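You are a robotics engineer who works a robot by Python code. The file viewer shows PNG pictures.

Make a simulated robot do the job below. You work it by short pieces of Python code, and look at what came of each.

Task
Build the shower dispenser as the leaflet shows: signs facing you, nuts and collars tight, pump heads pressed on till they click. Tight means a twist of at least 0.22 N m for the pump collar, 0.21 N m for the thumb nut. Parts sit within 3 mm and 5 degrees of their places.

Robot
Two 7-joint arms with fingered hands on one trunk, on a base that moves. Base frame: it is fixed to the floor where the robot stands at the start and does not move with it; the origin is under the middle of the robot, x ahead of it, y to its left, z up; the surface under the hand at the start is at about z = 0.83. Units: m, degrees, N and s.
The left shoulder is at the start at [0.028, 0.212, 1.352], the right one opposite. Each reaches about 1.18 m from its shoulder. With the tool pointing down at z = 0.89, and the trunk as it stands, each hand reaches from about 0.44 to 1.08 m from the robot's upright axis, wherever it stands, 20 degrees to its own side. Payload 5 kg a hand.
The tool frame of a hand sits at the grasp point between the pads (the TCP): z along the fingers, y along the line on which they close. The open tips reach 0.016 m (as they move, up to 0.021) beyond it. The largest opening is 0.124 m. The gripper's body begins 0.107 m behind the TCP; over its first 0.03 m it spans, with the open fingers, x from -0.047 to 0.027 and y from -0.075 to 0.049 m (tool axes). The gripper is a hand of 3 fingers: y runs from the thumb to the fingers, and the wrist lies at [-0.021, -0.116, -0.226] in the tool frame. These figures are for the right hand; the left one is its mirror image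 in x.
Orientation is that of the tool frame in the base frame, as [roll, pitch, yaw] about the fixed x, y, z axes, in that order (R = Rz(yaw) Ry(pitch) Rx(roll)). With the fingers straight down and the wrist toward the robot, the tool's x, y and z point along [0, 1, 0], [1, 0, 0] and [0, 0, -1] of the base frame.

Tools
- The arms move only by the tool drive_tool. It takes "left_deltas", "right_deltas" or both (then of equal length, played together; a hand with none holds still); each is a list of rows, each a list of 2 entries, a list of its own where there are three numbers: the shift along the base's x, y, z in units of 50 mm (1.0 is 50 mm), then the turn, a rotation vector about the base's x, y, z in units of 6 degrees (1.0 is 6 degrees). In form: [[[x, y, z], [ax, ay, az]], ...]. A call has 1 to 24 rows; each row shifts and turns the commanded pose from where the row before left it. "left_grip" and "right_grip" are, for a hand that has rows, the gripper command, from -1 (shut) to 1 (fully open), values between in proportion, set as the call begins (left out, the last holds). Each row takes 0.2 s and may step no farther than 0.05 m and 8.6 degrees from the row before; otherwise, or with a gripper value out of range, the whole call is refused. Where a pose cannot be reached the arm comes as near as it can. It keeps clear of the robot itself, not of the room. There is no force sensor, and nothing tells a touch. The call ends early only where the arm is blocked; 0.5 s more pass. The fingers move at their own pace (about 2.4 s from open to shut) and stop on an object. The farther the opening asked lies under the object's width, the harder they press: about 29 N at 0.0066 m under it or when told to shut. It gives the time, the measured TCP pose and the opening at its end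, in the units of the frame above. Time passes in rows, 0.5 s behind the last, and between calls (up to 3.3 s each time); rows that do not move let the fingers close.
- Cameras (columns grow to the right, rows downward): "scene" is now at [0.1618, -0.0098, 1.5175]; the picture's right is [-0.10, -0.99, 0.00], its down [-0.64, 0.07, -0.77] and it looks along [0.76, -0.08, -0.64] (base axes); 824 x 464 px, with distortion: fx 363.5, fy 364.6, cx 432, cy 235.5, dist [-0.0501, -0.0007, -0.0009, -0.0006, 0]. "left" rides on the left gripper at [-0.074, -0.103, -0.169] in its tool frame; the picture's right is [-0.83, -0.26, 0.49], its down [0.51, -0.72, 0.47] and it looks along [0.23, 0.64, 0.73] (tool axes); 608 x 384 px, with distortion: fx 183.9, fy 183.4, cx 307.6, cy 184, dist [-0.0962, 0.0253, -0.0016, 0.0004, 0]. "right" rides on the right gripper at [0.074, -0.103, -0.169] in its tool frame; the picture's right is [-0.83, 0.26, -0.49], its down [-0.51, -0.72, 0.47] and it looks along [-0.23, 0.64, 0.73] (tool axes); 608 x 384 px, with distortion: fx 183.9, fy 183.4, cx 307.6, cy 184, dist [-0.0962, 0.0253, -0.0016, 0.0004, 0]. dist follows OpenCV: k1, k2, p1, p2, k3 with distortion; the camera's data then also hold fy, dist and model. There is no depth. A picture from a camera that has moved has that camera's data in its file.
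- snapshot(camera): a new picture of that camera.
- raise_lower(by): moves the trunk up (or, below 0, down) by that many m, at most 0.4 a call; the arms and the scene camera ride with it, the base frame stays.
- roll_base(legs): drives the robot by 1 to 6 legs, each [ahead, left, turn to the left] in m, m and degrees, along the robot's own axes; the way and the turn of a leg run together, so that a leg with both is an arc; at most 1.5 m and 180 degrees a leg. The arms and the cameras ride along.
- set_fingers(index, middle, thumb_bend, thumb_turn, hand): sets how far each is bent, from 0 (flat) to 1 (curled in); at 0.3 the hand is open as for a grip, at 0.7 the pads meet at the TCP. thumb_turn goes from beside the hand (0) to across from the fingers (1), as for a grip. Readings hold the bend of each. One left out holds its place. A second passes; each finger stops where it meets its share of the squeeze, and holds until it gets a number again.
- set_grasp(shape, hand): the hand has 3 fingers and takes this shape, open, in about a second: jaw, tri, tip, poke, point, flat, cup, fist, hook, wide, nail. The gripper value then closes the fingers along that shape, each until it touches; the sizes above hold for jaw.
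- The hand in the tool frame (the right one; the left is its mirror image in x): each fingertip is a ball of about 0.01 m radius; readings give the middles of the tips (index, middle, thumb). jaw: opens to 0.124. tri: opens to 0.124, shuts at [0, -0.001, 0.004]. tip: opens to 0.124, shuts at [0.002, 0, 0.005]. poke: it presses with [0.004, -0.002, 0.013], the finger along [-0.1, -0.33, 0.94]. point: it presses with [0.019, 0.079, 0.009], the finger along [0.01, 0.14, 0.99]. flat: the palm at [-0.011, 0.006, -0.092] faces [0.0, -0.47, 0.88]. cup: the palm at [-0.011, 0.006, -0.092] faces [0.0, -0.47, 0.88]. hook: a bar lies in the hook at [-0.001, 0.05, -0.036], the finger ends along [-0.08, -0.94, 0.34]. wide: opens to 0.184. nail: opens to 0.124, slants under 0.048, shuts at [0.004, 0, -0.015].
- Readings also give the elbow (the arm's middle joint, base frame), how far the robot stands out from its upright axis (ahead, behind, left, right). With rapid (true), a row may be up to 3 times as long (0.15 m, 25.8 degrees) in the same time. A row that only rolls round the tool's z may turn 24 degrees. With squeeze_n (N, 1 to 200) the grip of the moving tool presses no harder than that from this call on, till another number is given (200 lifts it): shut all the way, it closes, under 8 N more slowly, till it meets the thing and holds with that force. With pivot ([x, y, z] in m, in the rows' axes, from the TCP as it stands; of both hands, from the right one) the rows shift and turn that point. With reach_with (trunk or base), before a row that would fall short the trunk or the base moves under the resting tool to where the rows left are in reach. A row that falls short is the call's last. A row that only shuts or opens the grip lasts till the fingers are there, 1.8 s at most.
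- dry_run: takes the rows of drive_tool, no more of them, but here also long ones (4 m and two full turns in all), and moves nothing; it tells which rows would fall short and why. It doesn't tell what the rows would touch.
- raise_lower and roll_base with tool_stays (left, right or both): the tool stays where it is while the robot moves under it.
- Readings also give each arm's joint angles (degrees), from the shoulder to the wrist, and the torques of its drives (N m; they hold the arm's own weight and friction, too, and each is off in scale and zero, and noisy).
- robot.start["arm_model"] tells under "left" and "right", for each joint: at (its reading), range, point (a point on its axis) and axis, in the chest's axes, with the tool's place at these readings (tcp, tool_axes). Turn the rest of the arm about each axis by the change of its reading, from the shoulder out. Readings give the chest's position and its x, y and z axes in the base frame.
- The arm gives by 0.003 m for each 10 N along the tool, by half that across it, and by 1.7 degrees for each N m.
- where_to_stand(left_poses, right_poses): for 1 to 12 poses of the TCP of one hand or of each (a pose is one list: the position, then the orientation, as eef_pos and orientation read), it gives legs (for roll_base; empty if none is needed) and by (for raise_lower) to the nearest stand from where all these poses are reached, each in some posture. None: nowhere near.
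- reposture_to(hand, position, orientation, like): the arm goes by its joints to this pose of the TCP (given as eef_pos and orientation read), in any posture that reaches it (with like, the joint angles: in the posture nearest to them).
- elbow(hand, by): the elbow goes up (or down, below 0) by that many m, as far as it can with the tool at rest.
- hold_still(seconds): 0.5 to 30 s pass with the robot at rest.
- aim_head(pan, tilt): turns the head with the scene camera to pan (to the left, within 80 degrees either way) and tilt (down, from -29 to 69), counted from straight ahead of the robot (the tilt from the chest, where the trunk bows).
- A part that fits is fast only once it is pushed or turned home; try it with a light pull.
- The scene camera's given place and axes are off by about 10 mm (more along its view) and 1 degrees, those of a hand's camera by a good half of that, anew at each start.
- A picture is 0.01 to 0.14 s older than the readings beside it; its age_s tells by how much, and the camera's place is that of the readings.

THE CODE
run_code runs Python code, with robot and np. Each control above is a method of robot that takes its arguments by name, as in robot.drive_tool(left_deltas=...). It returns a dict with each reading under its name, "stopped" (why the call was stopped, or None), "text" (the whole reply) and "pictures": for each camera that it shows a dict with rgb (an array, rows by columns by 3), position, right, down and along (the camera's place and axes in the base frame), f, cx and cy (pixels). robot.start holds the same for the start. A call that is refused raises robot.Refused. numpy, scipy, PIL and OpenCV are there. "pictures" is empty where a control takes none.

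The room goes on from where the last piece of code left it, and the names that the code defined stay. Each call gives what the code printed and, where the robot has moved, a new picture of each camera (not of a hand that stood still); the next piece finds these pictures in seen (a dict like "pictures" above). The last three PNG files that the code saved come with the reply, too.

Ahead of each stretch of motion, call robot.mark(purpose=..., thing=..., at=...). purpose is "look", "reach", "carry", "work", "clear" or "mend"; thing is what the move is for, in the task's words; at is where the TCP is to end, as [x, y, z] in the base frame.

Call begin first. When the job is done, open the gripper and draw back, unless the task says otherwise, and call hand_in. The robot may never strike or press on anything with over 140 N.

Request:
begin()

```text
The code runs in /workdir/runs/start0.
clock: 0.0
left_eef_pos: [0.7065, 0.3605, 1.0878]
left_orientation: [179.9, 0.0, 89.9]
left_finger_gap: 0.1235
left_shape: jaw
left_bend: [0.3, 0.3, 0.3, 0.97]
left_fingertips: [[-0.0082, 0.0704, 0.0041], [0.0158, 0.0707, 0.0046], [0.0, -0.0718, 0.0019]]
left_joint angles: [44.9, 35.9, -6.5, 109.6, 34.9, -96.8, 16.6]
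left_joint torques: [31.63, 13.96, 13.33, 10.25, -0.29, 0.87, 0.37]
left_elbow: [0.265, 0.4886, 1.0402]
right_eef_pos: [0.7825, -0.2849, 0.9818]
right_orientation: [-180.0, 0.0, 90.0]
right_finger_gap: 0.1236
right_shape: jaw
right_bend: [0.3, 0.3, 0.3, 0.97]
right_fingertips: [[0.0093, 0.0712, 0.005], [-0.0161, 0.0712, 0.0053], [0.0, -0.0722, 0.0018]]
right_joint angles: [48.2, -10.9, 22.7, 97.6, -9.2, -91.3, -23.6]
right_joint torques: [35.79, -0.27, -6.49, 12.54, 0.74, 1.35, 0.11]
right_elbow: [0.3269, -0.1369, 0.9828]
trunk travel left (down, up): [-0.535, 0.029]
robot x, y, heading: [0.0018, 0.0013, 0.2]
stands out: [0.877, 0.26, 0.578, 0.36]
chest position: [0.0088, 0.0008, 1.3561]
chest axes: [[0.9727, 0.0, -0.232], [0.0, 1.0, 0.0], [0.232, 0.0, 0.9727]]
head pan, tilt: [-5.8, 40.1]
at 0 s; pictures: scene, right, left
```

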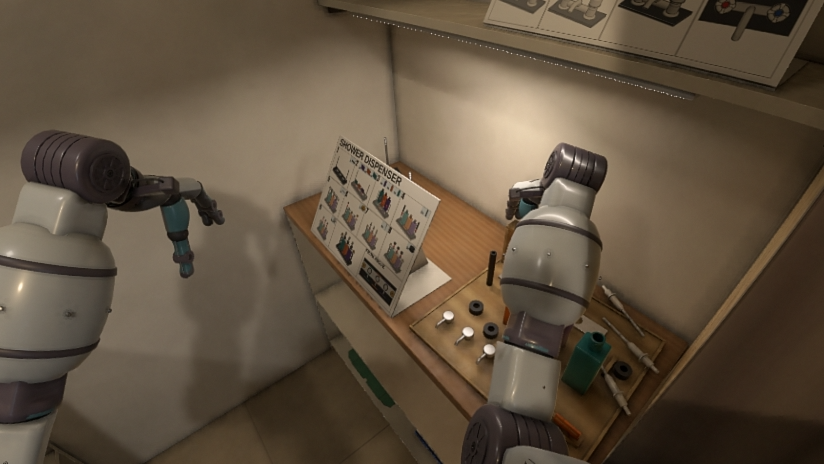

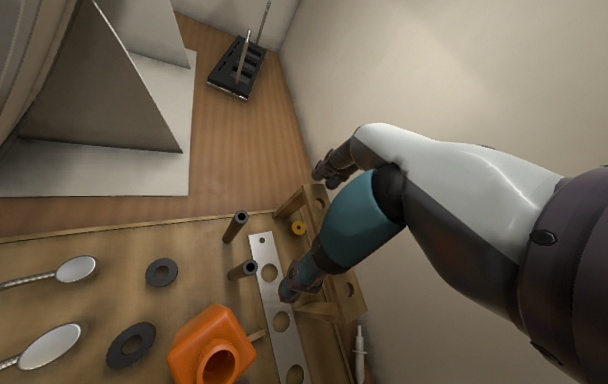

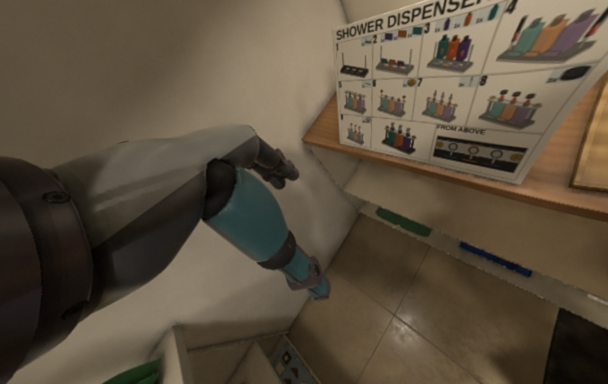

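```python
import numpy as np, cv2
from PIL import Image
print(robot.start.keys())
P=robot.start['pictures']
for k,v in P.items():
    print(k,{a:(b if a!='rgb' else b.shape) for a,b in v.items()})
def up(pic,box,s,name,g=1.0):
    im=pic['rgb'] if isinstance(pic,dict) else pic
    x0,y0,x1,y1=box
    c=im[y0:y1,x0:x1].astype(np.float32)
    if g!=1: c=255*(c/255)**g
    c=cv2.resize(c,None,fx=s,fy=s,interpolation=cv2.INTER_CUBIC)
    Image.fromarray(np.clip(c,0,255).astype(np.uint8)).save(name)
up(P['left'],(320,0,608,200),5,'a.png',0.7)
up(P['scene'],(280,120,470,330),6,'b.png',0.7)
up(P['scene'],(400,200,700,464),4,'c.png',0.7)
print(robot.start['arm_model'])
print([m for m in dir(robot) if not m.startswith('_')])
```

```text
dict_keys(['stopped', 'text', 'clock', 'left_eef_pos', 'left_orientation', 'left_finger_gap', 'left_shape', 'left_bend', 'left_fingertips', 'left_joint angles', 'left_joint torques', 'left_elbow', 'right_eef_pos', 'right_orientation', 'right_finger_gap', 'right_shape', 'right_bend', 'right_fingertips', 'right_joint angles', 'right_joint torques', 'right_elbow', 'trunk travel left (down, up)', 'robot x, y, heading', 'stands out', 'chest position', 'chest axes', 'head pan, tilt', 'pictures', 'arm_model'])
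scene {'position': array([ 0.1618, -0.0098,  1.5175]), 'right': array([-0.1013, -0.9949,  0.    ]), 'down': array([-0.6408,  0.0652, -0.765 ]), 'along': array([ 0.761 , -0.0775, -0.6441]), 'f': 363.5, 'cx': 432.0, 'cy': 235.5, 'fy': 364.6, 'dist': array([-0.0501, -0.0007, -0.0009, -0.0006,  0.    ]), 'model': 'radial', 'age_s': 0.029, 'rgb': (464, 824, 3)}
right {'position': array([ 0.6796, -0.21  ,  1.1518]), 'right': array([ 0.2627, -0.8297,  0.4926]), 'down': array([-0.7215, -0.5078, -0.4707]), 'along': array([ 0.6408, -0.2317, -0.732 ]), 'f': 183.9, 'cx': 307.6, 'cy': 184.0, 'fy': 183.4, 'dist': array([-0.0962,  0.0253, -0.0016,  0.0004,  0.    ]), 'model': 'radial', 'age_s': 0.04, 'rgb': (384, 608, 3)}
left {'position': array([0.6039, 0.2891, 1.2574]), 'right': array([-0.2615, -0.831 , -0.4909]), 'down': array([-0.7232,  0.5056, -0.4707]), 'along': array([ 0.6393,  0.2319, -0.7332]), 'f': 183.9, 'cx': 307.6, 'cy': 184.0, 'fy': 183.4, 'dist': array([-0.0962,  0.0253, -0.0016,  0.0004,  0.    ]), 'model': 'radial', 'age_s': 0.024, 'rgb': (384, 608, 3)}
{'left': {'at': [44.87, 35.87, -6.53, 109.56, 34.93, -96.76, 16.58], 'range': [[-66.0, 170.0], [-23.0, 147.0], [-147.0, 147.0], [2.0, 144.0], [-164.0, 164.0], [-115.0, 115.0], [-172.0, 172.0]], 'point': [[0.0199, 0.128, 0.0], [0.0199, 0.2118, 0.0], [0.102, 0.2958, -0.0824], [0.3204, 0.4888, -0.2513], [0.4217, 0.4675, -0.1487], [0.5768, 0.3825, 0.094], [0.6192, 0.3825, 0.059]], 'axis': [[0.0, -1.0, 0.0], [0.7087, 0.0, 0.7055], [-0.5717, -0.5859, 0.5743], [0.3301, -0.8051, -0.4928], [-0.5164, 0.283, -0.8082], [-0.1818, -0.9585, -0.2194], [-0.7702, 0.0001, 0.6378]], 'slides': [False, False, False, False, False, False, False], 'tcp': [0.7416, 0.3611, -0.0986], 'tool_axes': [[-0.0002, 1.0, -0.0004], [0.9729, 0.0003, 0.2313],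 [0.2313, -0.0003, -0.9729]]}, 'right': {'at': [48.24, -10.89, 22.73, 97.56, -9.2, -91.28, -23.65], 'range': [[-66.0, 170.0], [-23.0, 147.0], [-147.0, 147.0], [2.0, 144.0], [-164.0, 164.0], [-115.0, 115.0], [-172.0, 172.0]], 'point': [[0.0199, -0.1279, 0.0], [0.0199, -0.2117, 0.0], [0.125, -0.1846, -0.0939], [0.3944, -0.1349, -0.2899], [0.5037, -0.1866, -0.2084], [0.6738, -0.307, 0.0077], [0.7162, -0.307, -0.0273]], 'axis': [[0.0, -1.0, 0.0], [-0.666, 0.0, -0.746], [0.7325, 0.189, -0.654], [-0.1272, -0.9057, -0.4043], [0.5666, -0.4009, 0.7199], [-0.2557, -0.9161, -0.3089], [0.7704, -0.0001, -0.6375]], 'slides': [False, False, False, False, False, False, False], 'tcp': [0.8387, -0.2857, -0.1848], 'tool_axes': [[0.0, 1.0, -0.0001], [0.9728, 0.0, 0.2316], [0.2316, -0.0001, -0.9728]]}}
['Refused', 'start']
at 0 s; pictures: a.png, b.png, c.png
```

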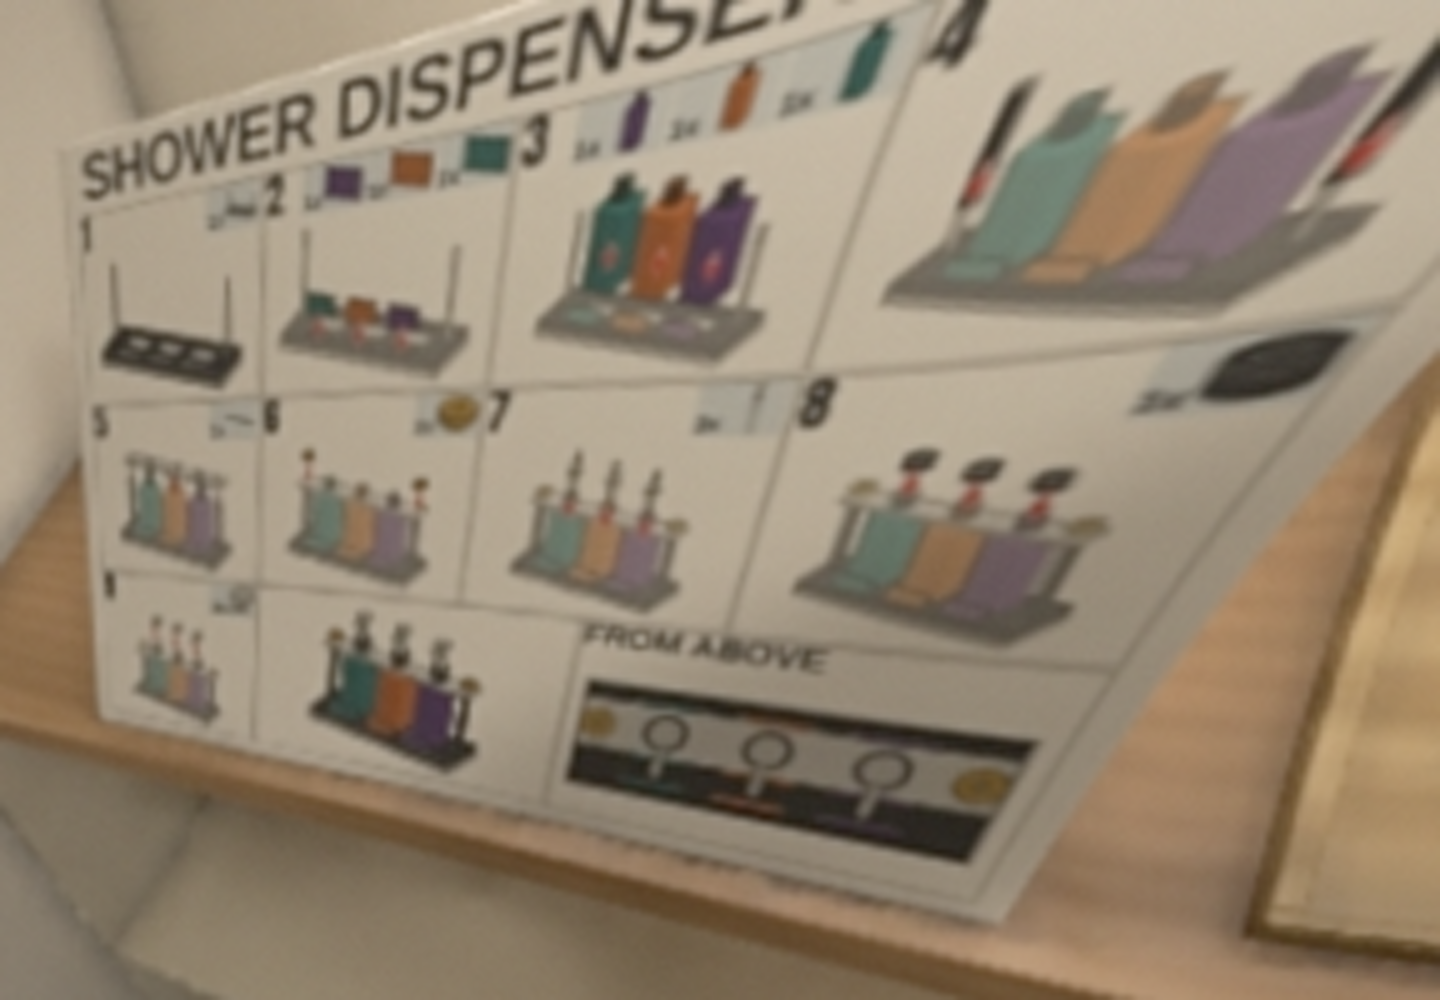

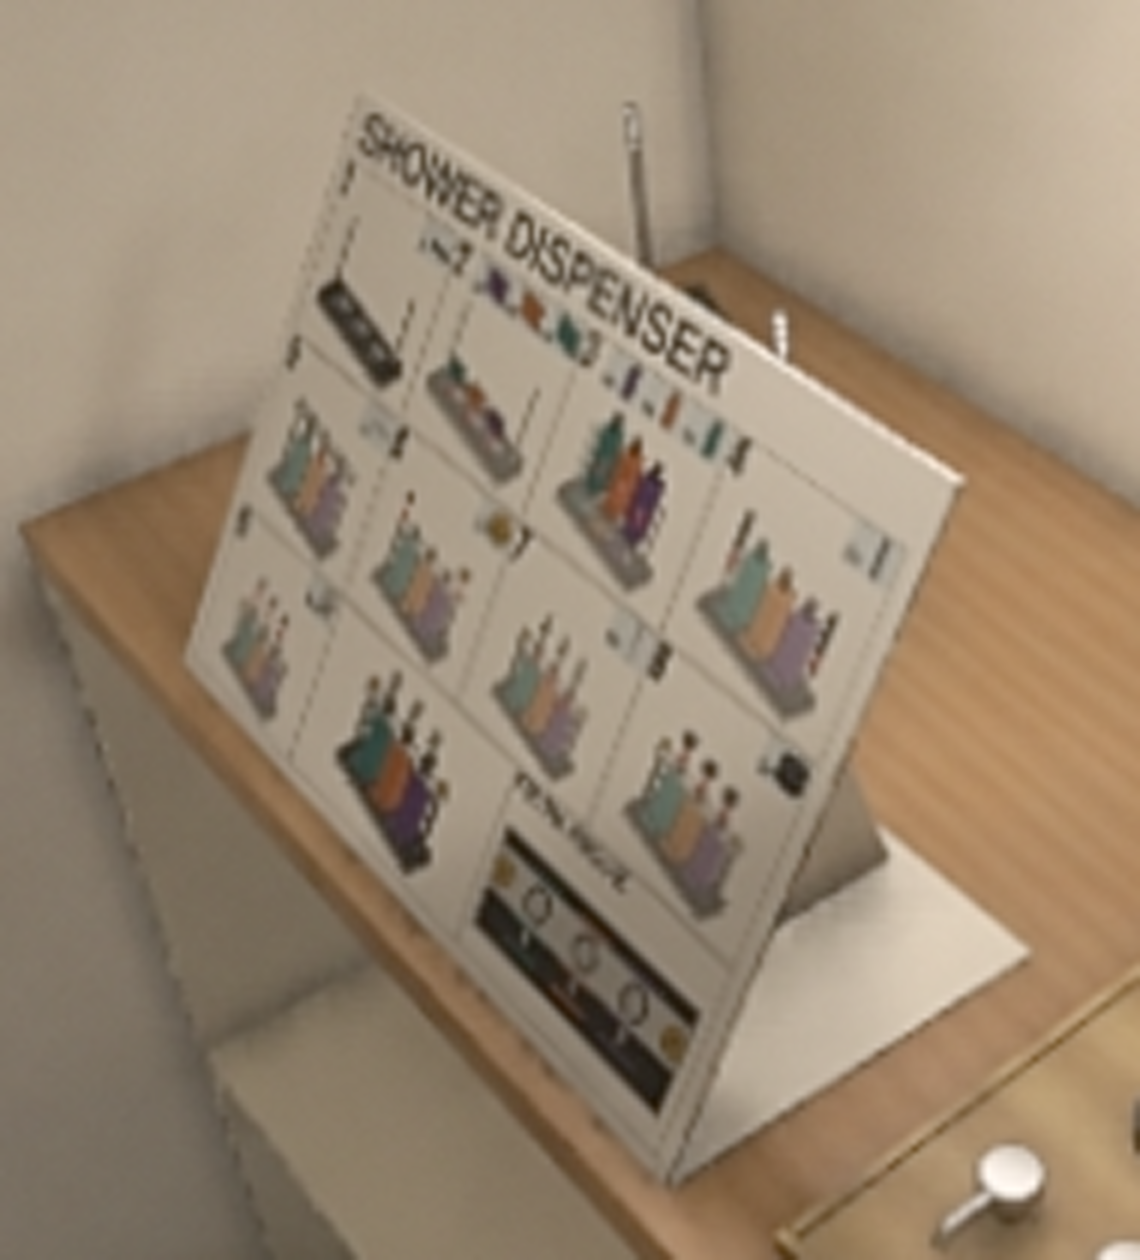

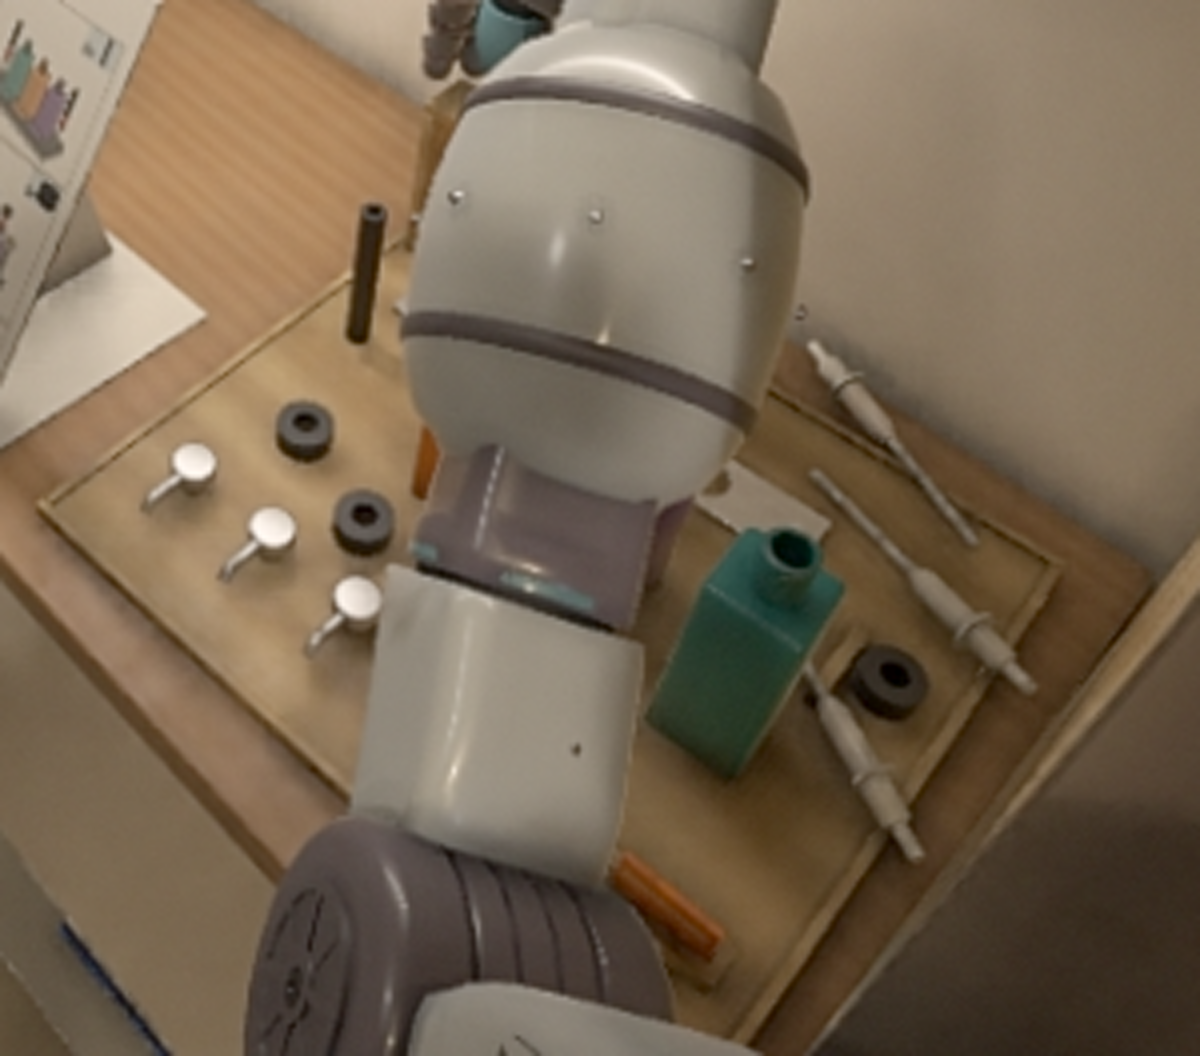

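```python
from scipy.spatial.transform import Rotation as Rot
np.set_printoptions(precision=4,suppress=True,linewidth=150)
def Kof(p): return np.array([[p['f'],0,p['cx']],[0,p['fy'],p['cy']],[0,0,1]],float)
def Rcam(p):
    M=np.stack([p['right'],p['down'],p['along']],1)
    u,s,vt=np.linalg.svd(M); return u@vt
def ray(p,u,v):
    n=cv2.undistortPointsIter(np.array([[[u,v]]],float),Kof(p),np.array(p['dist'],float),None,None,(3,100,1e-9))[0,0]
    d=Rcam(p)@np.array([n[0],n[1],1]); return np.array(p['position']),d/np.linalg.norm(d)
def onz(p,u,v,z):
    o,d=ray(p,u,v); return o+d*(z-o[2])/d[2]
def proj(p,X):
    X=np.atleast_2d(X).astype(float)
    Y=(X-np.array(p['position']))@Rcam(p)
    uv,_=cv2.projectPoints(Y,np.zeros(3),np.zeros(3),Kof(p),np.array(p['dist'],float))
    return uv[:,0].squeeze()
def tri(*obs):
    A=np.zeros((3,3));b=np.zeros(3);rs=[]
    for p,u,v in obs:
        o,d=ray(p,u,v);M=np.eye(3)-np.outer(d,d);A+=M;b+=M@o;rs.append((o,M))
    X=np.linalg.solve(A,b); return X,[round(float(np.linalg.norm(M@(X-o))),4) for o,M in rs]
S0=P['scene'];R0=P['right'];L0=P['left']
for n,uv in dict(frontleft=(284,207),backleft=(400,162),backright=(689,345),front=(470,420),trayFL=(410,326),trayBR=(665,340),leafR=(392,317),leafL=(311,231),leafback=(451,279)).items():
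    print(n,onz(S0,*uv,0.83))
print('sleeve top',tri((S0,493,253),(R0,241,216)))
print('head1',tri((S0,448.5,316),(R0,76,269)))
print('collar',tri((S0,476,305),(R0,162,272)))
print('rod tops',tri((S0,385,137),(R0,269,3)),tri((S0,410,172),(R0,249,31)))
print('leaf',tri((S0,392,317),(L0,520,184)),tri((S0,311,231),(L0,340,143)),tri((S0,340,136),(L0,333,29)))
up(R0,(170,0,330,130),8,'a.png',0.7)
up(R0,(0,170,400,384),4,'b.png',0.7)
up(S0,(460,0,824,120),4,'c.png',0.7)
```

```text
frontleft [1.1661 0.3736 0.83  ]
backleft [ 1.4246 -0.0139  0.83  ]
backright [ 0.5416 -0.6218  0.83  ]
front [ 0.4408 -0.109   0.83  ]
trayFL [ 0.6621 -0.0105  0.83  ]
trayBR [ 0.5609 -0.5744  0.83  ]
leafR [0.6915 0.0298 0.83  ]
leafL [1.0314 0.2659 0.83  ]
leafback [ 0.7967 -0.1236  0.83  ]
sleeve top (array([ 0.7677, -0.2142,  0.9396]), [0.0008, 0.0008])
head1 (array([ 0.6615, -0.0957,  0.8583]), [0.0025, 0.0025])
collar (array([ 0.6881, -0.1652,  0.8538]), [0.0008, 0.0008])
rod tops (array([1.3245, 0.0301, 0.9851]), [0.0034, 0.0034]) (array([ 1.0782, -0.0405,  0.9882]), [0.0029, 0.0029])
leaf (array([0.7   , 0.0288, 0.8225]), [0.0027, 0.0027]) (array([1.0658, 0.2732, 0.8114]), [0.0071, 0.0071]) (array([1.1112, 0.1474, 1.0958]), [0.0061, 0.0061])
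at 0 s; pictures: a.png, b.png, c.png
```

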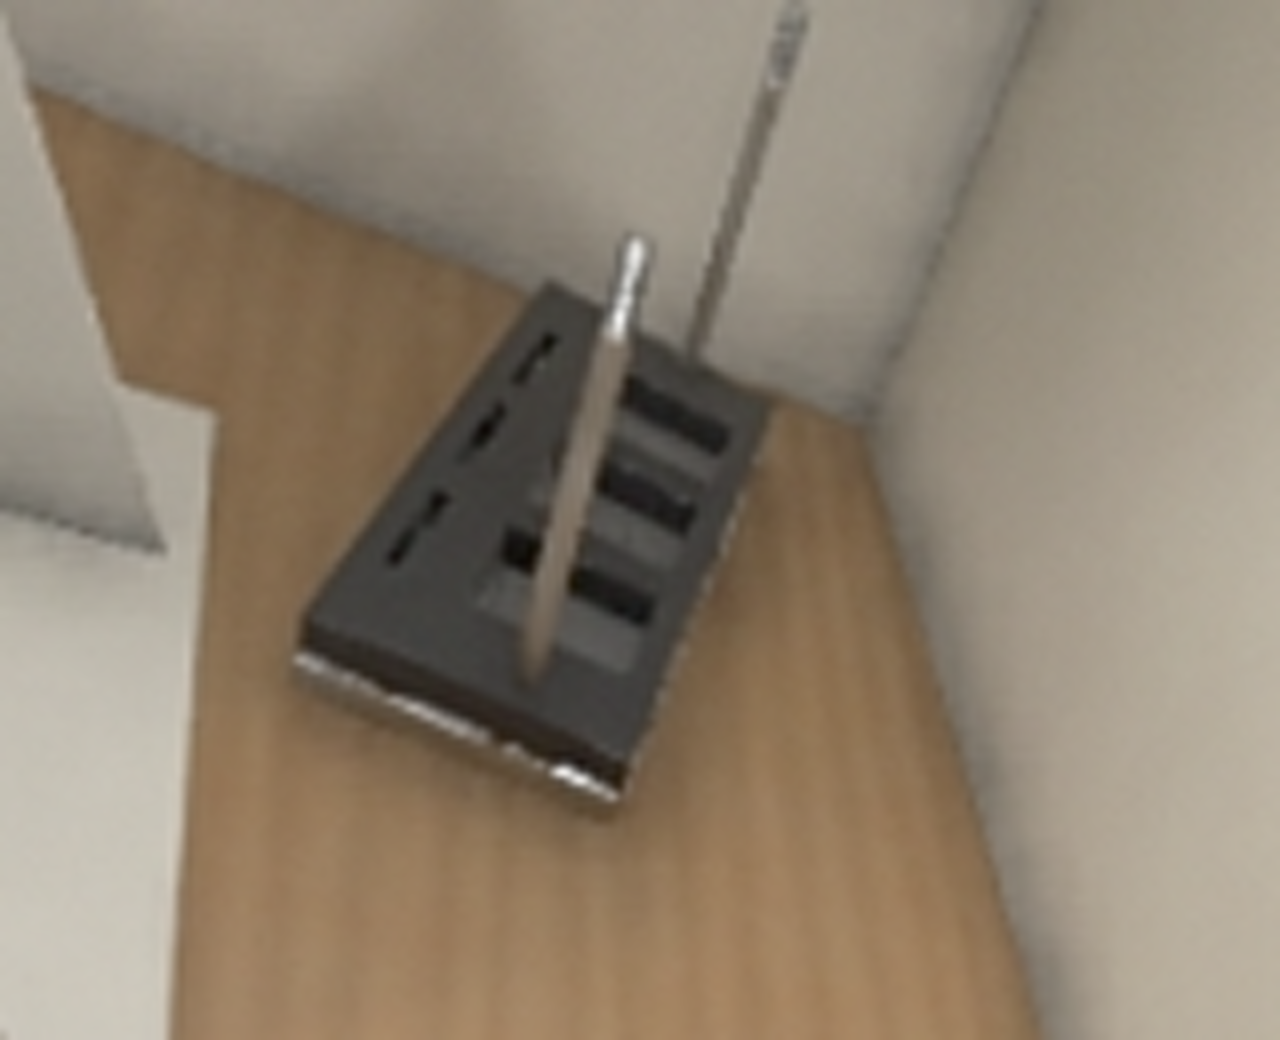

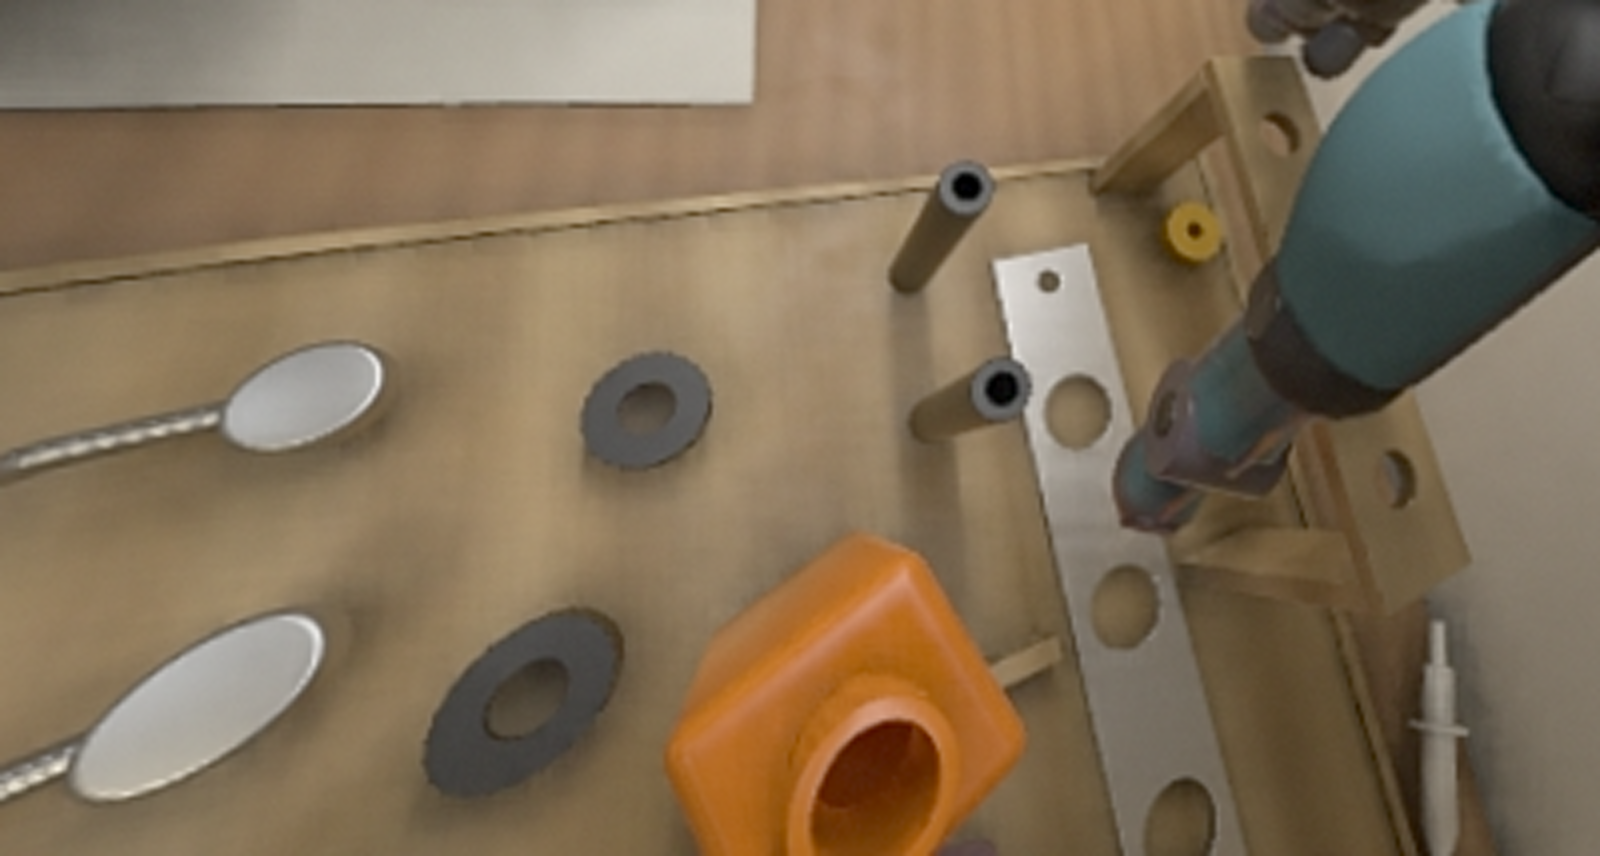

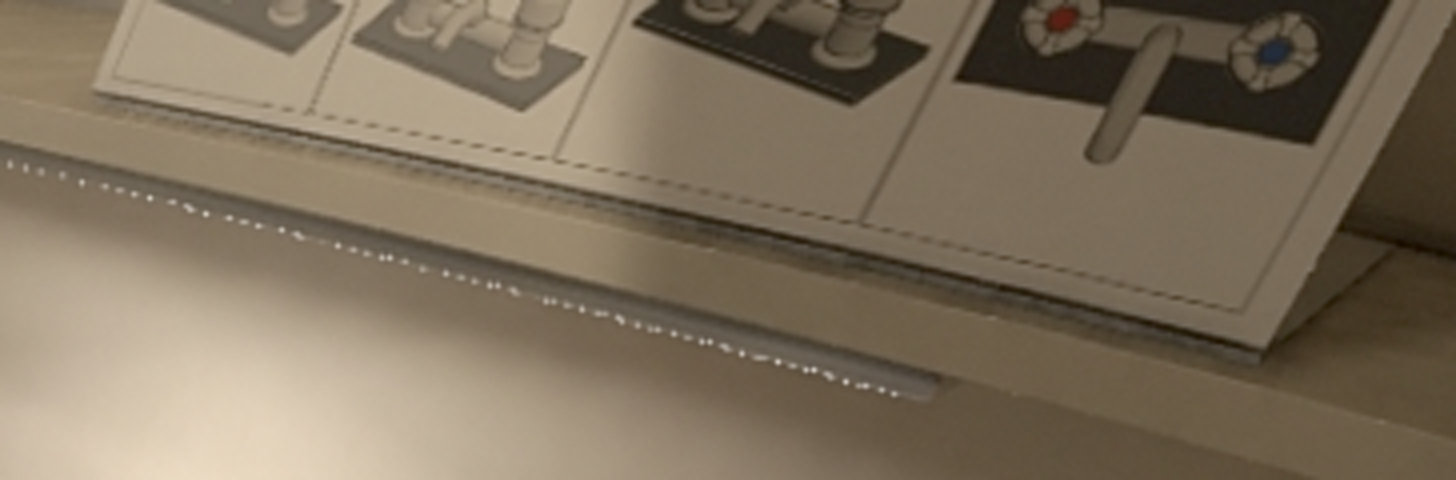

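```python
def save(pic,name,s=1.7,g=0.7): up(pic,(0,0,pic['rgb'].shape[1],pic['rgb'].shape[0]),s,name,g)
robot.mark(purpose='look',thing='room and upper shelf',at=[0.7825,-0.2849,0.9818])
r=robot.aim_head(pan=45,tilt=45); S1=r['pictures'].get('scene') or robot.snapshot(camera='scene')['pictures']['scene']
save(S1,'a.png')
r=robot.aim_head(pan=-25,tilt=15); S2=r['pictures'].get('scene') or robot.snapshot(camera='scene')['pictures']['scene']
save(S2,'b.png')
print(r['text'])
```

```text
clock: 3.4
left_eef_pos: [0.7064, 0.3605, 1.0878]
left_orientation: [179.9, 0.0, 89.9]
left_finger_gap: 0.1235
left_shape: jaw
left_bend: [0.3, 0.3, 0.3, 0.97]
left_fingertips: [[-0.0082, 0.0704, 0.0041], [0.0158, 0.0707, 0.0046], [0.0, -0.0718, 0.0019]]
left_joint angles: [44.9, 35.9, -6.5, 109.5, 34.9, -96.7, 16.6]
left_joint torques: [31.9, 14.15, 12.98, 10.56, -0.32, 0.84, 0.37]
left_elbow: [0.265, 0.4886, 1.0402]
right_eef_pos: [0.7824, -0.285, 0.982]
right_orientation: [-180.0, 0.0, 90.0]
right_finger_gap: 0.1236
right_shape: jaw
right_bend: [0.3, 0.3, 0.3, 0.97]
right_fingertips: [[0.0093, 0.0712, 0.005], [-0.0161, 0.0712, 0.0053], [0.0, -0.0722, 0.0018]]
right_joint angles: [48.2, -10.9, 22.7, 97.6, -9.2, -91.3, -23.6]
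right_joint torques: [36.19, -0.81, -6.64, 12.8, 0.7, 1.35, 0.13]
right_elbow: [0.3269, -0.1369, 0.9828]
trunk travel left (down, up): [-0.535, 0.029]
robot x, y, heading: [0.0018, 0.0013, 0.2]
stands out: [0.877, 0.26, 0.578, 0.36]
chest position: [0.0086, 0.0008, 1.3562]
chest axes: [[0.9728, 0.0, -0.2318], [0.0, 1.0, 0.0], [0.2318, 0.0, 0.9728]]
head pan, tilt: [-25.0, 15.0]
at 3 s; pictures: scene, a.png, b.png
```

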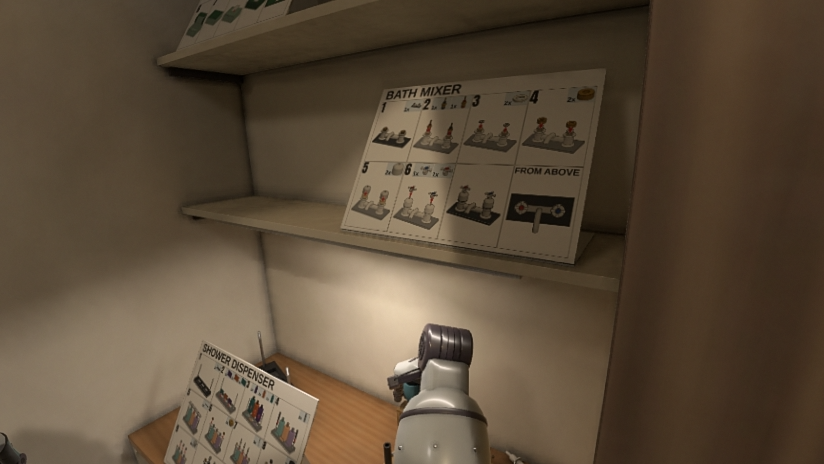

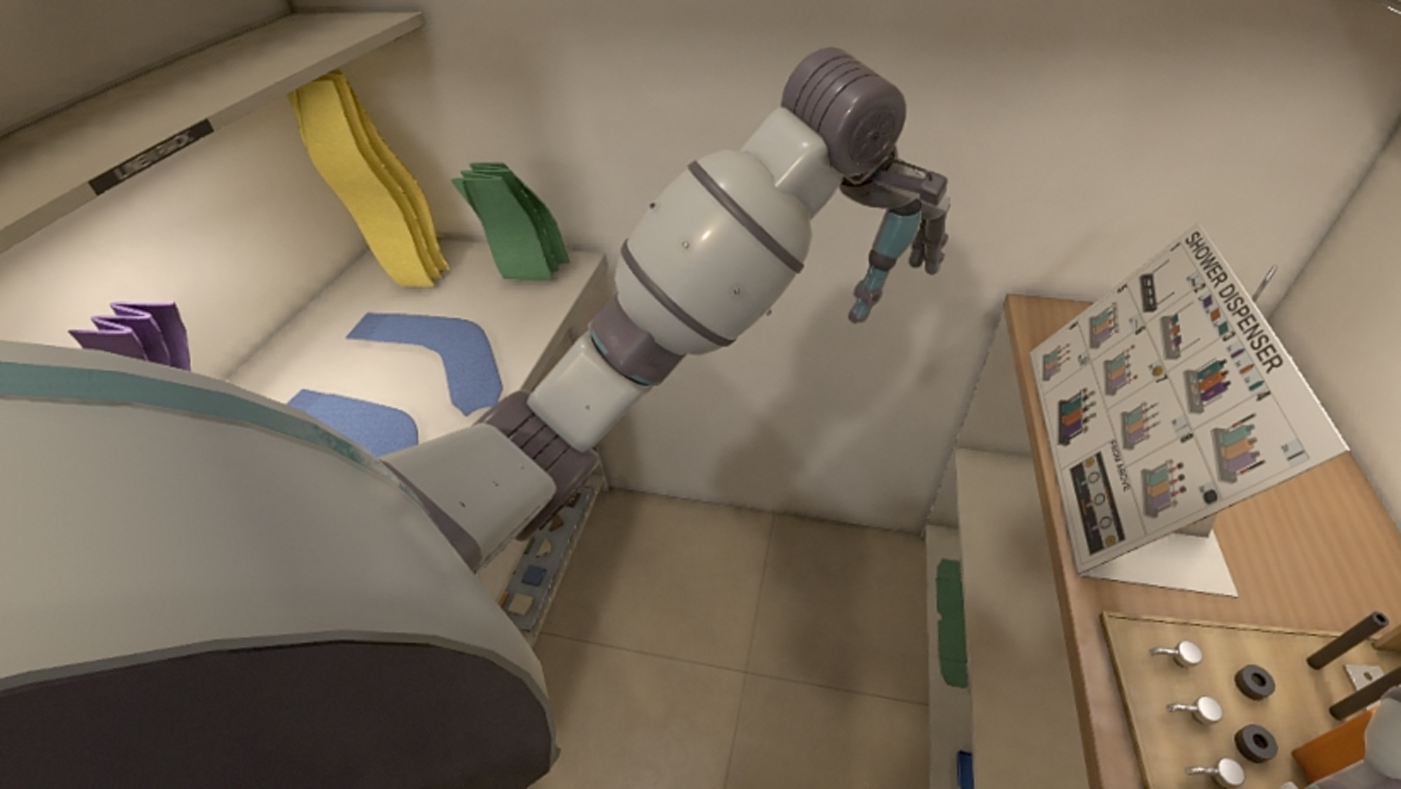

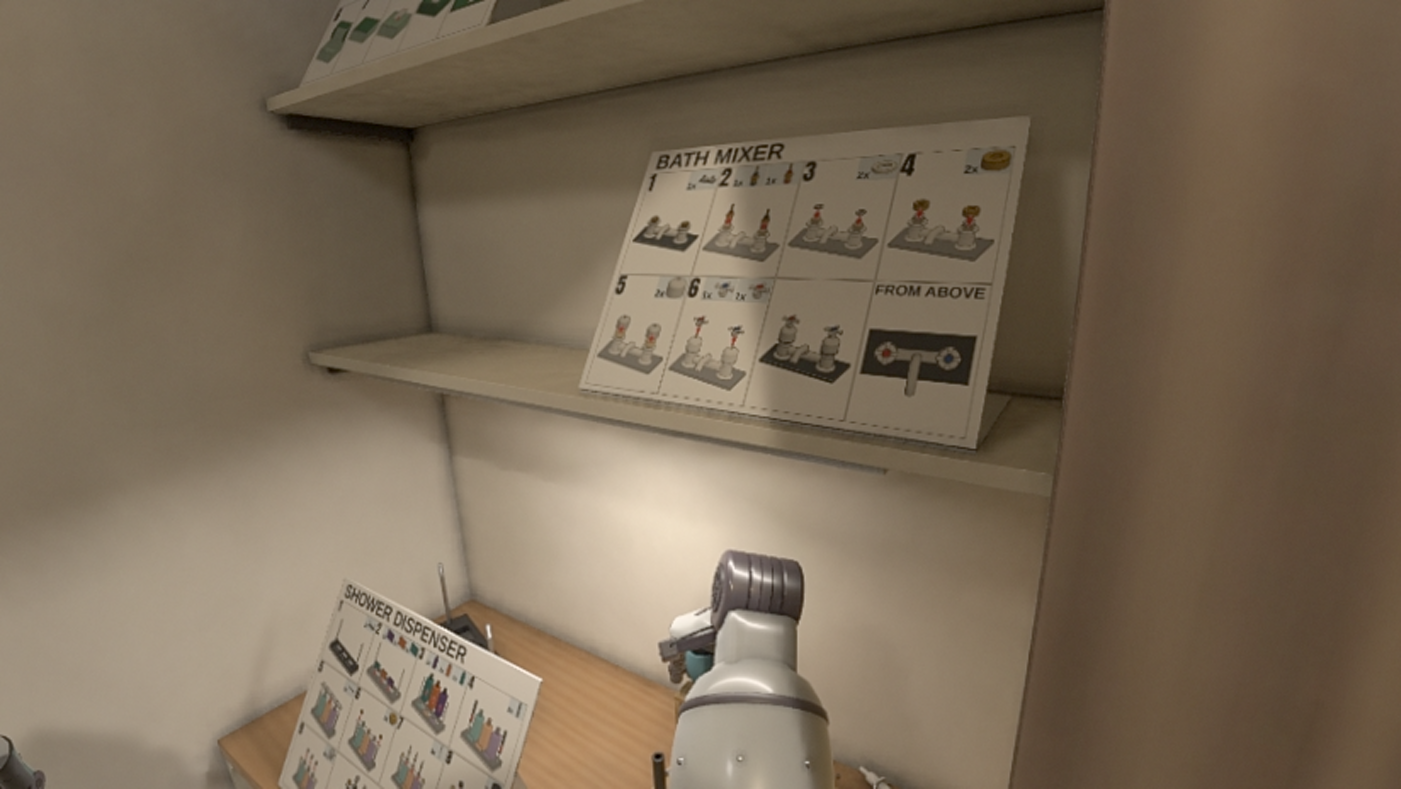

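```python
th=np.radians(33.7)
Aax=np.array([np.cos(th),np.sin(th),0]);Bax=np.array([np.sin(th),-np.cos(th),0])
def ab(X): X=np.array(X); return np.array([X@Aax,X@Bax,X[2]])
def onplane(p,u,v,n,c):
    o,d=ray(p,u,v); return o+d*(c-o@n)/(d@n)
s=1.7
for n,uv,z in [('oppcorner',(607,253),0.83),('opp front',(520,392),0.83),('floor opp',(608,488),0),('floor ours',(925,535),0),('floor ours2',(928,780),0),('floor opp2',(540,632),0),('ourcorner',(1006,294),0.825),('ourfront',(1088,780),0.825),('trayFL',(1102,612),0.835),('oppback',(368,248),0.83)]:
    print(n,ab(onz(S1,uv[0]/s,uv[1]/s,z)))
for n,uv in [('upper front top',(310,352)),('upper front bot',(311,365)),('upper back',(431,332)),('2nd',(268,100)),('deskback',(471,600)),('deskfront',(219,741))]:
    print(n,ab(onplane(S2,uv[0]/s,uv[1]/s,Aax,1.19)))
for n,uv in [('opp upper',(423,12)),('opp corner',(607,253))]:
    print(n,ab(onplane(S1,uv[0]/s,uv[1]/s,Aax,1.19)))
for n,uv in [('upper right bot',(1050,497)),('light',(885,473))]:
    print(n,ab(onplane(S2,uv[0]/s,uv[1]/s,Bax,0.58)))
for uv in [(1104,10),(1010,780),(1390,400)]:
    o,d=ray(S2,uv[0]/s,uv[1]/s);print(ab(o),ab(d))
for uv in [(824,160),(598,464),(824,185),(618,464)]:
    o,d=ray(S0,*uv);print(ab(o),ab(d), d@Aax/(d@Bax))
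for k in ['right_eef_pos','right_elbow','left_eef_pos','left_elbow']: print(k,ab(r[k]))
```

```text
oppcorner [ 1.182  -0.4553  0.83  ]
opp front [ 0.7653 -0.4523  0.83  ]
floor opp [ 1.1861 -0.5806  0.    ]
floor ours [1.203  0.3636 0.    ]
floor ours2 [0.5661 0.365  0.    ]
floor opp2 [ 0.7185 -0.599   0.    ]
ourcorner [1.2032 0.3401 0.825 ]
ourfront [0.3627 0.3346 0.825 ]
trayFL [0.5482 0.3785 0.835 ]
oppback [ 1.1091 -0.9669  0.83  ]
upper front top [1.19   0.591  1.3866]
upper front bot [1.19   0.5891 1.3657]
upper back [1.19   0.8068 1.3896]
2nd [1.19   0.5867 1.7621]
deskback [1.19   0.8174 0.8131]
deskfront [1.19   0.3454 0.8094]
opp upper [ 1.19   -0.7228  1.2612]
opp corner [ 1.19   -0.459   0.8248]
upper right bot [0.1266 0.58   1.3876]
light [0.2457 0.58   1.3815]
[0.1107 0.1287 1.5631] [0.0422 0.9597 0.2778]
[0.1107 0.1287 1.5631] [ 0.0177  0.7278 -0.6855]
[0.1107 0.1287 1.5631] [-0.3107  0.935  -0.1712]
[0.1292 0.0979 1.5175] [-0.0259  0.9517 -0.3059] -0.027175484664232648
[0.1292 0.0979 1.5175] [-0.0264  0.4565 -0.8893] -0.057794791901593104
[0.1292 0.0979 1.5175] [-0.0492  0.9374 -0.3448] -0.05244620873097151
[0.1292 0.0979 1.5175] [-0.0554  0.4821 -0.8744] -0.11486909009572482
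right_eef_pos [0.4928 0.6712 0.982 ]
right_elbow [0.196  0.2953 0.9828]
left_eef_pos [0.7877 0.092  1.0878]
left_elbow [ 0.4916 -0.2595  1.0402]
at 3 s; pictures: none, as the robot has not moved
```

```python
import time,os
print(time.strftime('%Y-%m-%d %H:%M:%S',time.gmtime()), os.cpu_count())
r=robot.aim_head(pan=-45,tilt=66); S3=r['pictures']['scene']
save(S3,'a.png',g=0.55)
print(S3['position'],S3['along'])
```

```text
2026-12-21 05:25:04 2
Traceback (most recent call last):
  File "code5", line 4, in <module>
    r=robot.aim_head(pan=-45,tilt=66); S3=r['pictures']['scene']
                                          ~~~~~~~~~~~~~^^^^^^^^^
KeyError: 'scene'
at 5 s; pictures: scene
```

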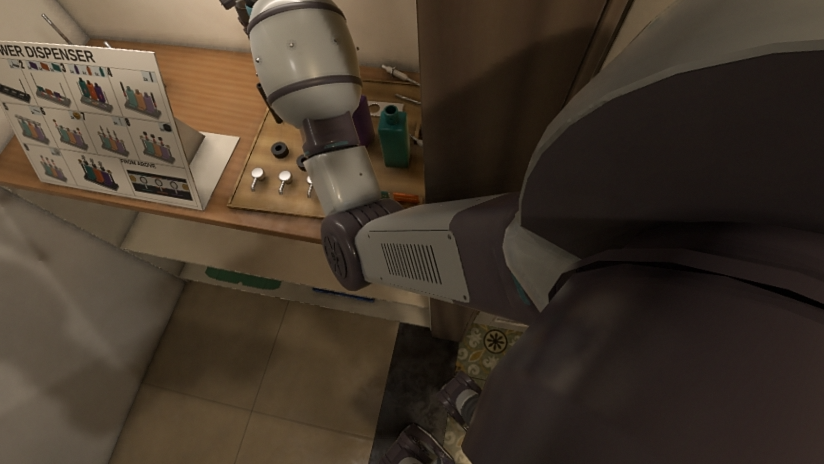

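```python
S3=seen['scene']
print(ab(S3['position']))
for n,uv,z in [('jamb floor',(431,335),0),('jamb floor2',(460,342),0),('thresh',(400,323),0),('foot1',(442,388),0.1),('foot1b',(462,374),0.1),('foot2',(412,425),0.1),('foot2b',(383,455),0.1),('deskfront',(320,242),0.82),('deskfront2',(0,182),0.82),('trayFL',(227,206),0.835)]:
    X=onz(S3,*uv,z);print(n,ab(X),X)
up(S3,(340,300,560,464),5,'a.png',0.5)
up(S3,(200,30,440,240),5,'b.png',0.65)
AM=robot.start['arm_model']
def fk_chain(hand,q):
    m=AM[hand];R=np.eye(3);t=np.zeros(3);pts=[];axs=[]
    for i in range(7):
        p=np.array(m['point'][i]);a=np.array(m['axis'][i]);a=a/np.linalg.norm(a)
        pts.append(R@p+t);axs.append(R@a)
        Ri=Rot.from_rotvec(a*np.radians(q[i]-m['at'][i])).as_matrix()
        t=R@(p-Ri@p)+t;R=R@Ri
    T=np.array(m['tool_axes']).T;u,s_,vt=np.linalg.svd(T);T=u@vt
    return np.array(pts),np.array(axs),R@np.array(m['tcp'])+t,R@T
def chest(r): return np.array(r['chest position']),np.array(r['chest axes']).T
c,Rc=chest(r)
for h in ['left','right']:
    pts,axs,t,R=fk_chain(h,r[h+'_joint angles'])
    print(h,c+Rc@t,r[h+'_eef_pos'],c+Rc@pts[3],r[h+'_elbow']);print((Rc@R).round(3))
    print('pts in tool',(pts-t)@R,'axis7',axs[6]@R,'axis6',axs[5]@R)
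    print(np.linalg.norm(np.diff(pts,axis=0),axis=1))
pts,axs,t,R=fk_chain('right',[0]*7);print(pts,axs,t,R)
```

```text
[0.0673 0.1008 1.4803]
jamb floor [0.1153 0.3227 0.    ] [ 0.2749 -0.2045  0.    ]
jamb floor2 [-0.0028  0.3181  0.    ] [ 0.1742 -0.2662  0.    ]
thresh [0.2475 0.3448 0.    ] [ 0.3972 -0.1496  0.    ]
foot1 [0.0379 0.1346 0.1   ] [ 0.1062 -0.091   0.1   ]
foot1b [-0.0238  0.1945  0.1   ] [ 0.0881 -0.175   0.1   ]
foot2 [ 0.1164 -0.002   0.1   ] [0.0957 0.0663 0.1   ]
foot2b [ 0.1916 -0.1105  0.1   ] [0.0981 0.1982 0.1   ]
deskfront [0.3396 0.3328 0.82  ] [ 0.4671 -0.0885  0.82  ]
deskfront2 [1.1427 0.3261 0.82  ] [1.1316 0.3628 0.82  ]
trayFL [0.5483 0.3661 0.835 ] [ 0.6593 -0.0004  0.835 ]
left [0.7077 0.3627 1.0888] [0.7064, 0.3605, 1.0878] [0.2621 0.4898 1.0377] [0.265, 0.4886, 1.0402]
[[-0.002  1.     0.001]
 [ 1.     0.002 -0.   ]
 [-0.     0.001 -1.   ]]
pts in tool [[-0.2327 -0.68   -0.2631]
 [-0.1489 -0.6798 -0.2632]
 [-0.0649 -0.6189 -0.1641]
 [ 0.128  -0.4453  0.0507]
 [ 0.1066 -0.323  -0.0255]
 [ 0.0214 -0.1158 -0.2255]
 [ 0.0214 -0.0826 -0.1816]] axis7 [ 0.     -0.6018 -0.7987] axis6 [-0.9583 -0.2282  0.1719]
[0.0838 0.1435 0.3369 0.1457 0.3003 0.055 ]
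right [ 0.7814 -0.2846  0.9819] [0.7824, -0.2849, 0.982] [ 0.3248 -0.134   0.9826] [0.3269, -0.1369, 0.9828]
[[ 0.  1. -0.]
 [ 1. -0.  0.]
 [ 0. -0. -1.]]
pts in tool [[ 0.1573 -0.7536 -0.3693]
 [ 0.0735 -0.7536 -0.3693]
 [ 0.1007 -0.6732 -0.2536]
 [ 0.1505 -0.4566 -0.0005]
 [ 0.0989 -0.3314 -0.0545]
 [-0.0213 -0.1158 -0.2255]
 [-0.0213 -0.0827 -0.1816]] axis7 [-0.      0.6018  0.7986] axis6 [-0.9164 -0.3197  0.2409]
[0.0838 0.1435 0.3368 0.1458 0.3002 0.055 ]
[[ 0.0199 -0.1279  0.    ]
 [ 0.0199 -0.2117  0.    ]
 [ 0.0199 -0.2117 -0.1435]
 [ 0.0558 -0.2116 -0.4784]
 [ 0.02   -0.2116 -0.6198]
 [ 0.0199 -0.2116 -0.92  ]
 [ 0.02   -0.2115 -0.975 ]] [[ 0.     -1.      0.    ]
 [-1.      0.     -0.    ]
 [ 0.      0.0001 -1.    ]
 [ 0.0001 -1.     -0.0001]
 [-0.      0.0002 -1.    ]
 [ 0.0001 -1.     -0.0002]
 [-0.0001  0.0002 -1.    ]] [-0.0233 -0.1902 -1.1697] [[ 0.      0.7986 -0.6019]
 [ 1.      0.0001  0.0002]
 [ 0.0002 -0.6019 -0.7986]]
at 5 s; pictures: a.png, b.png
```

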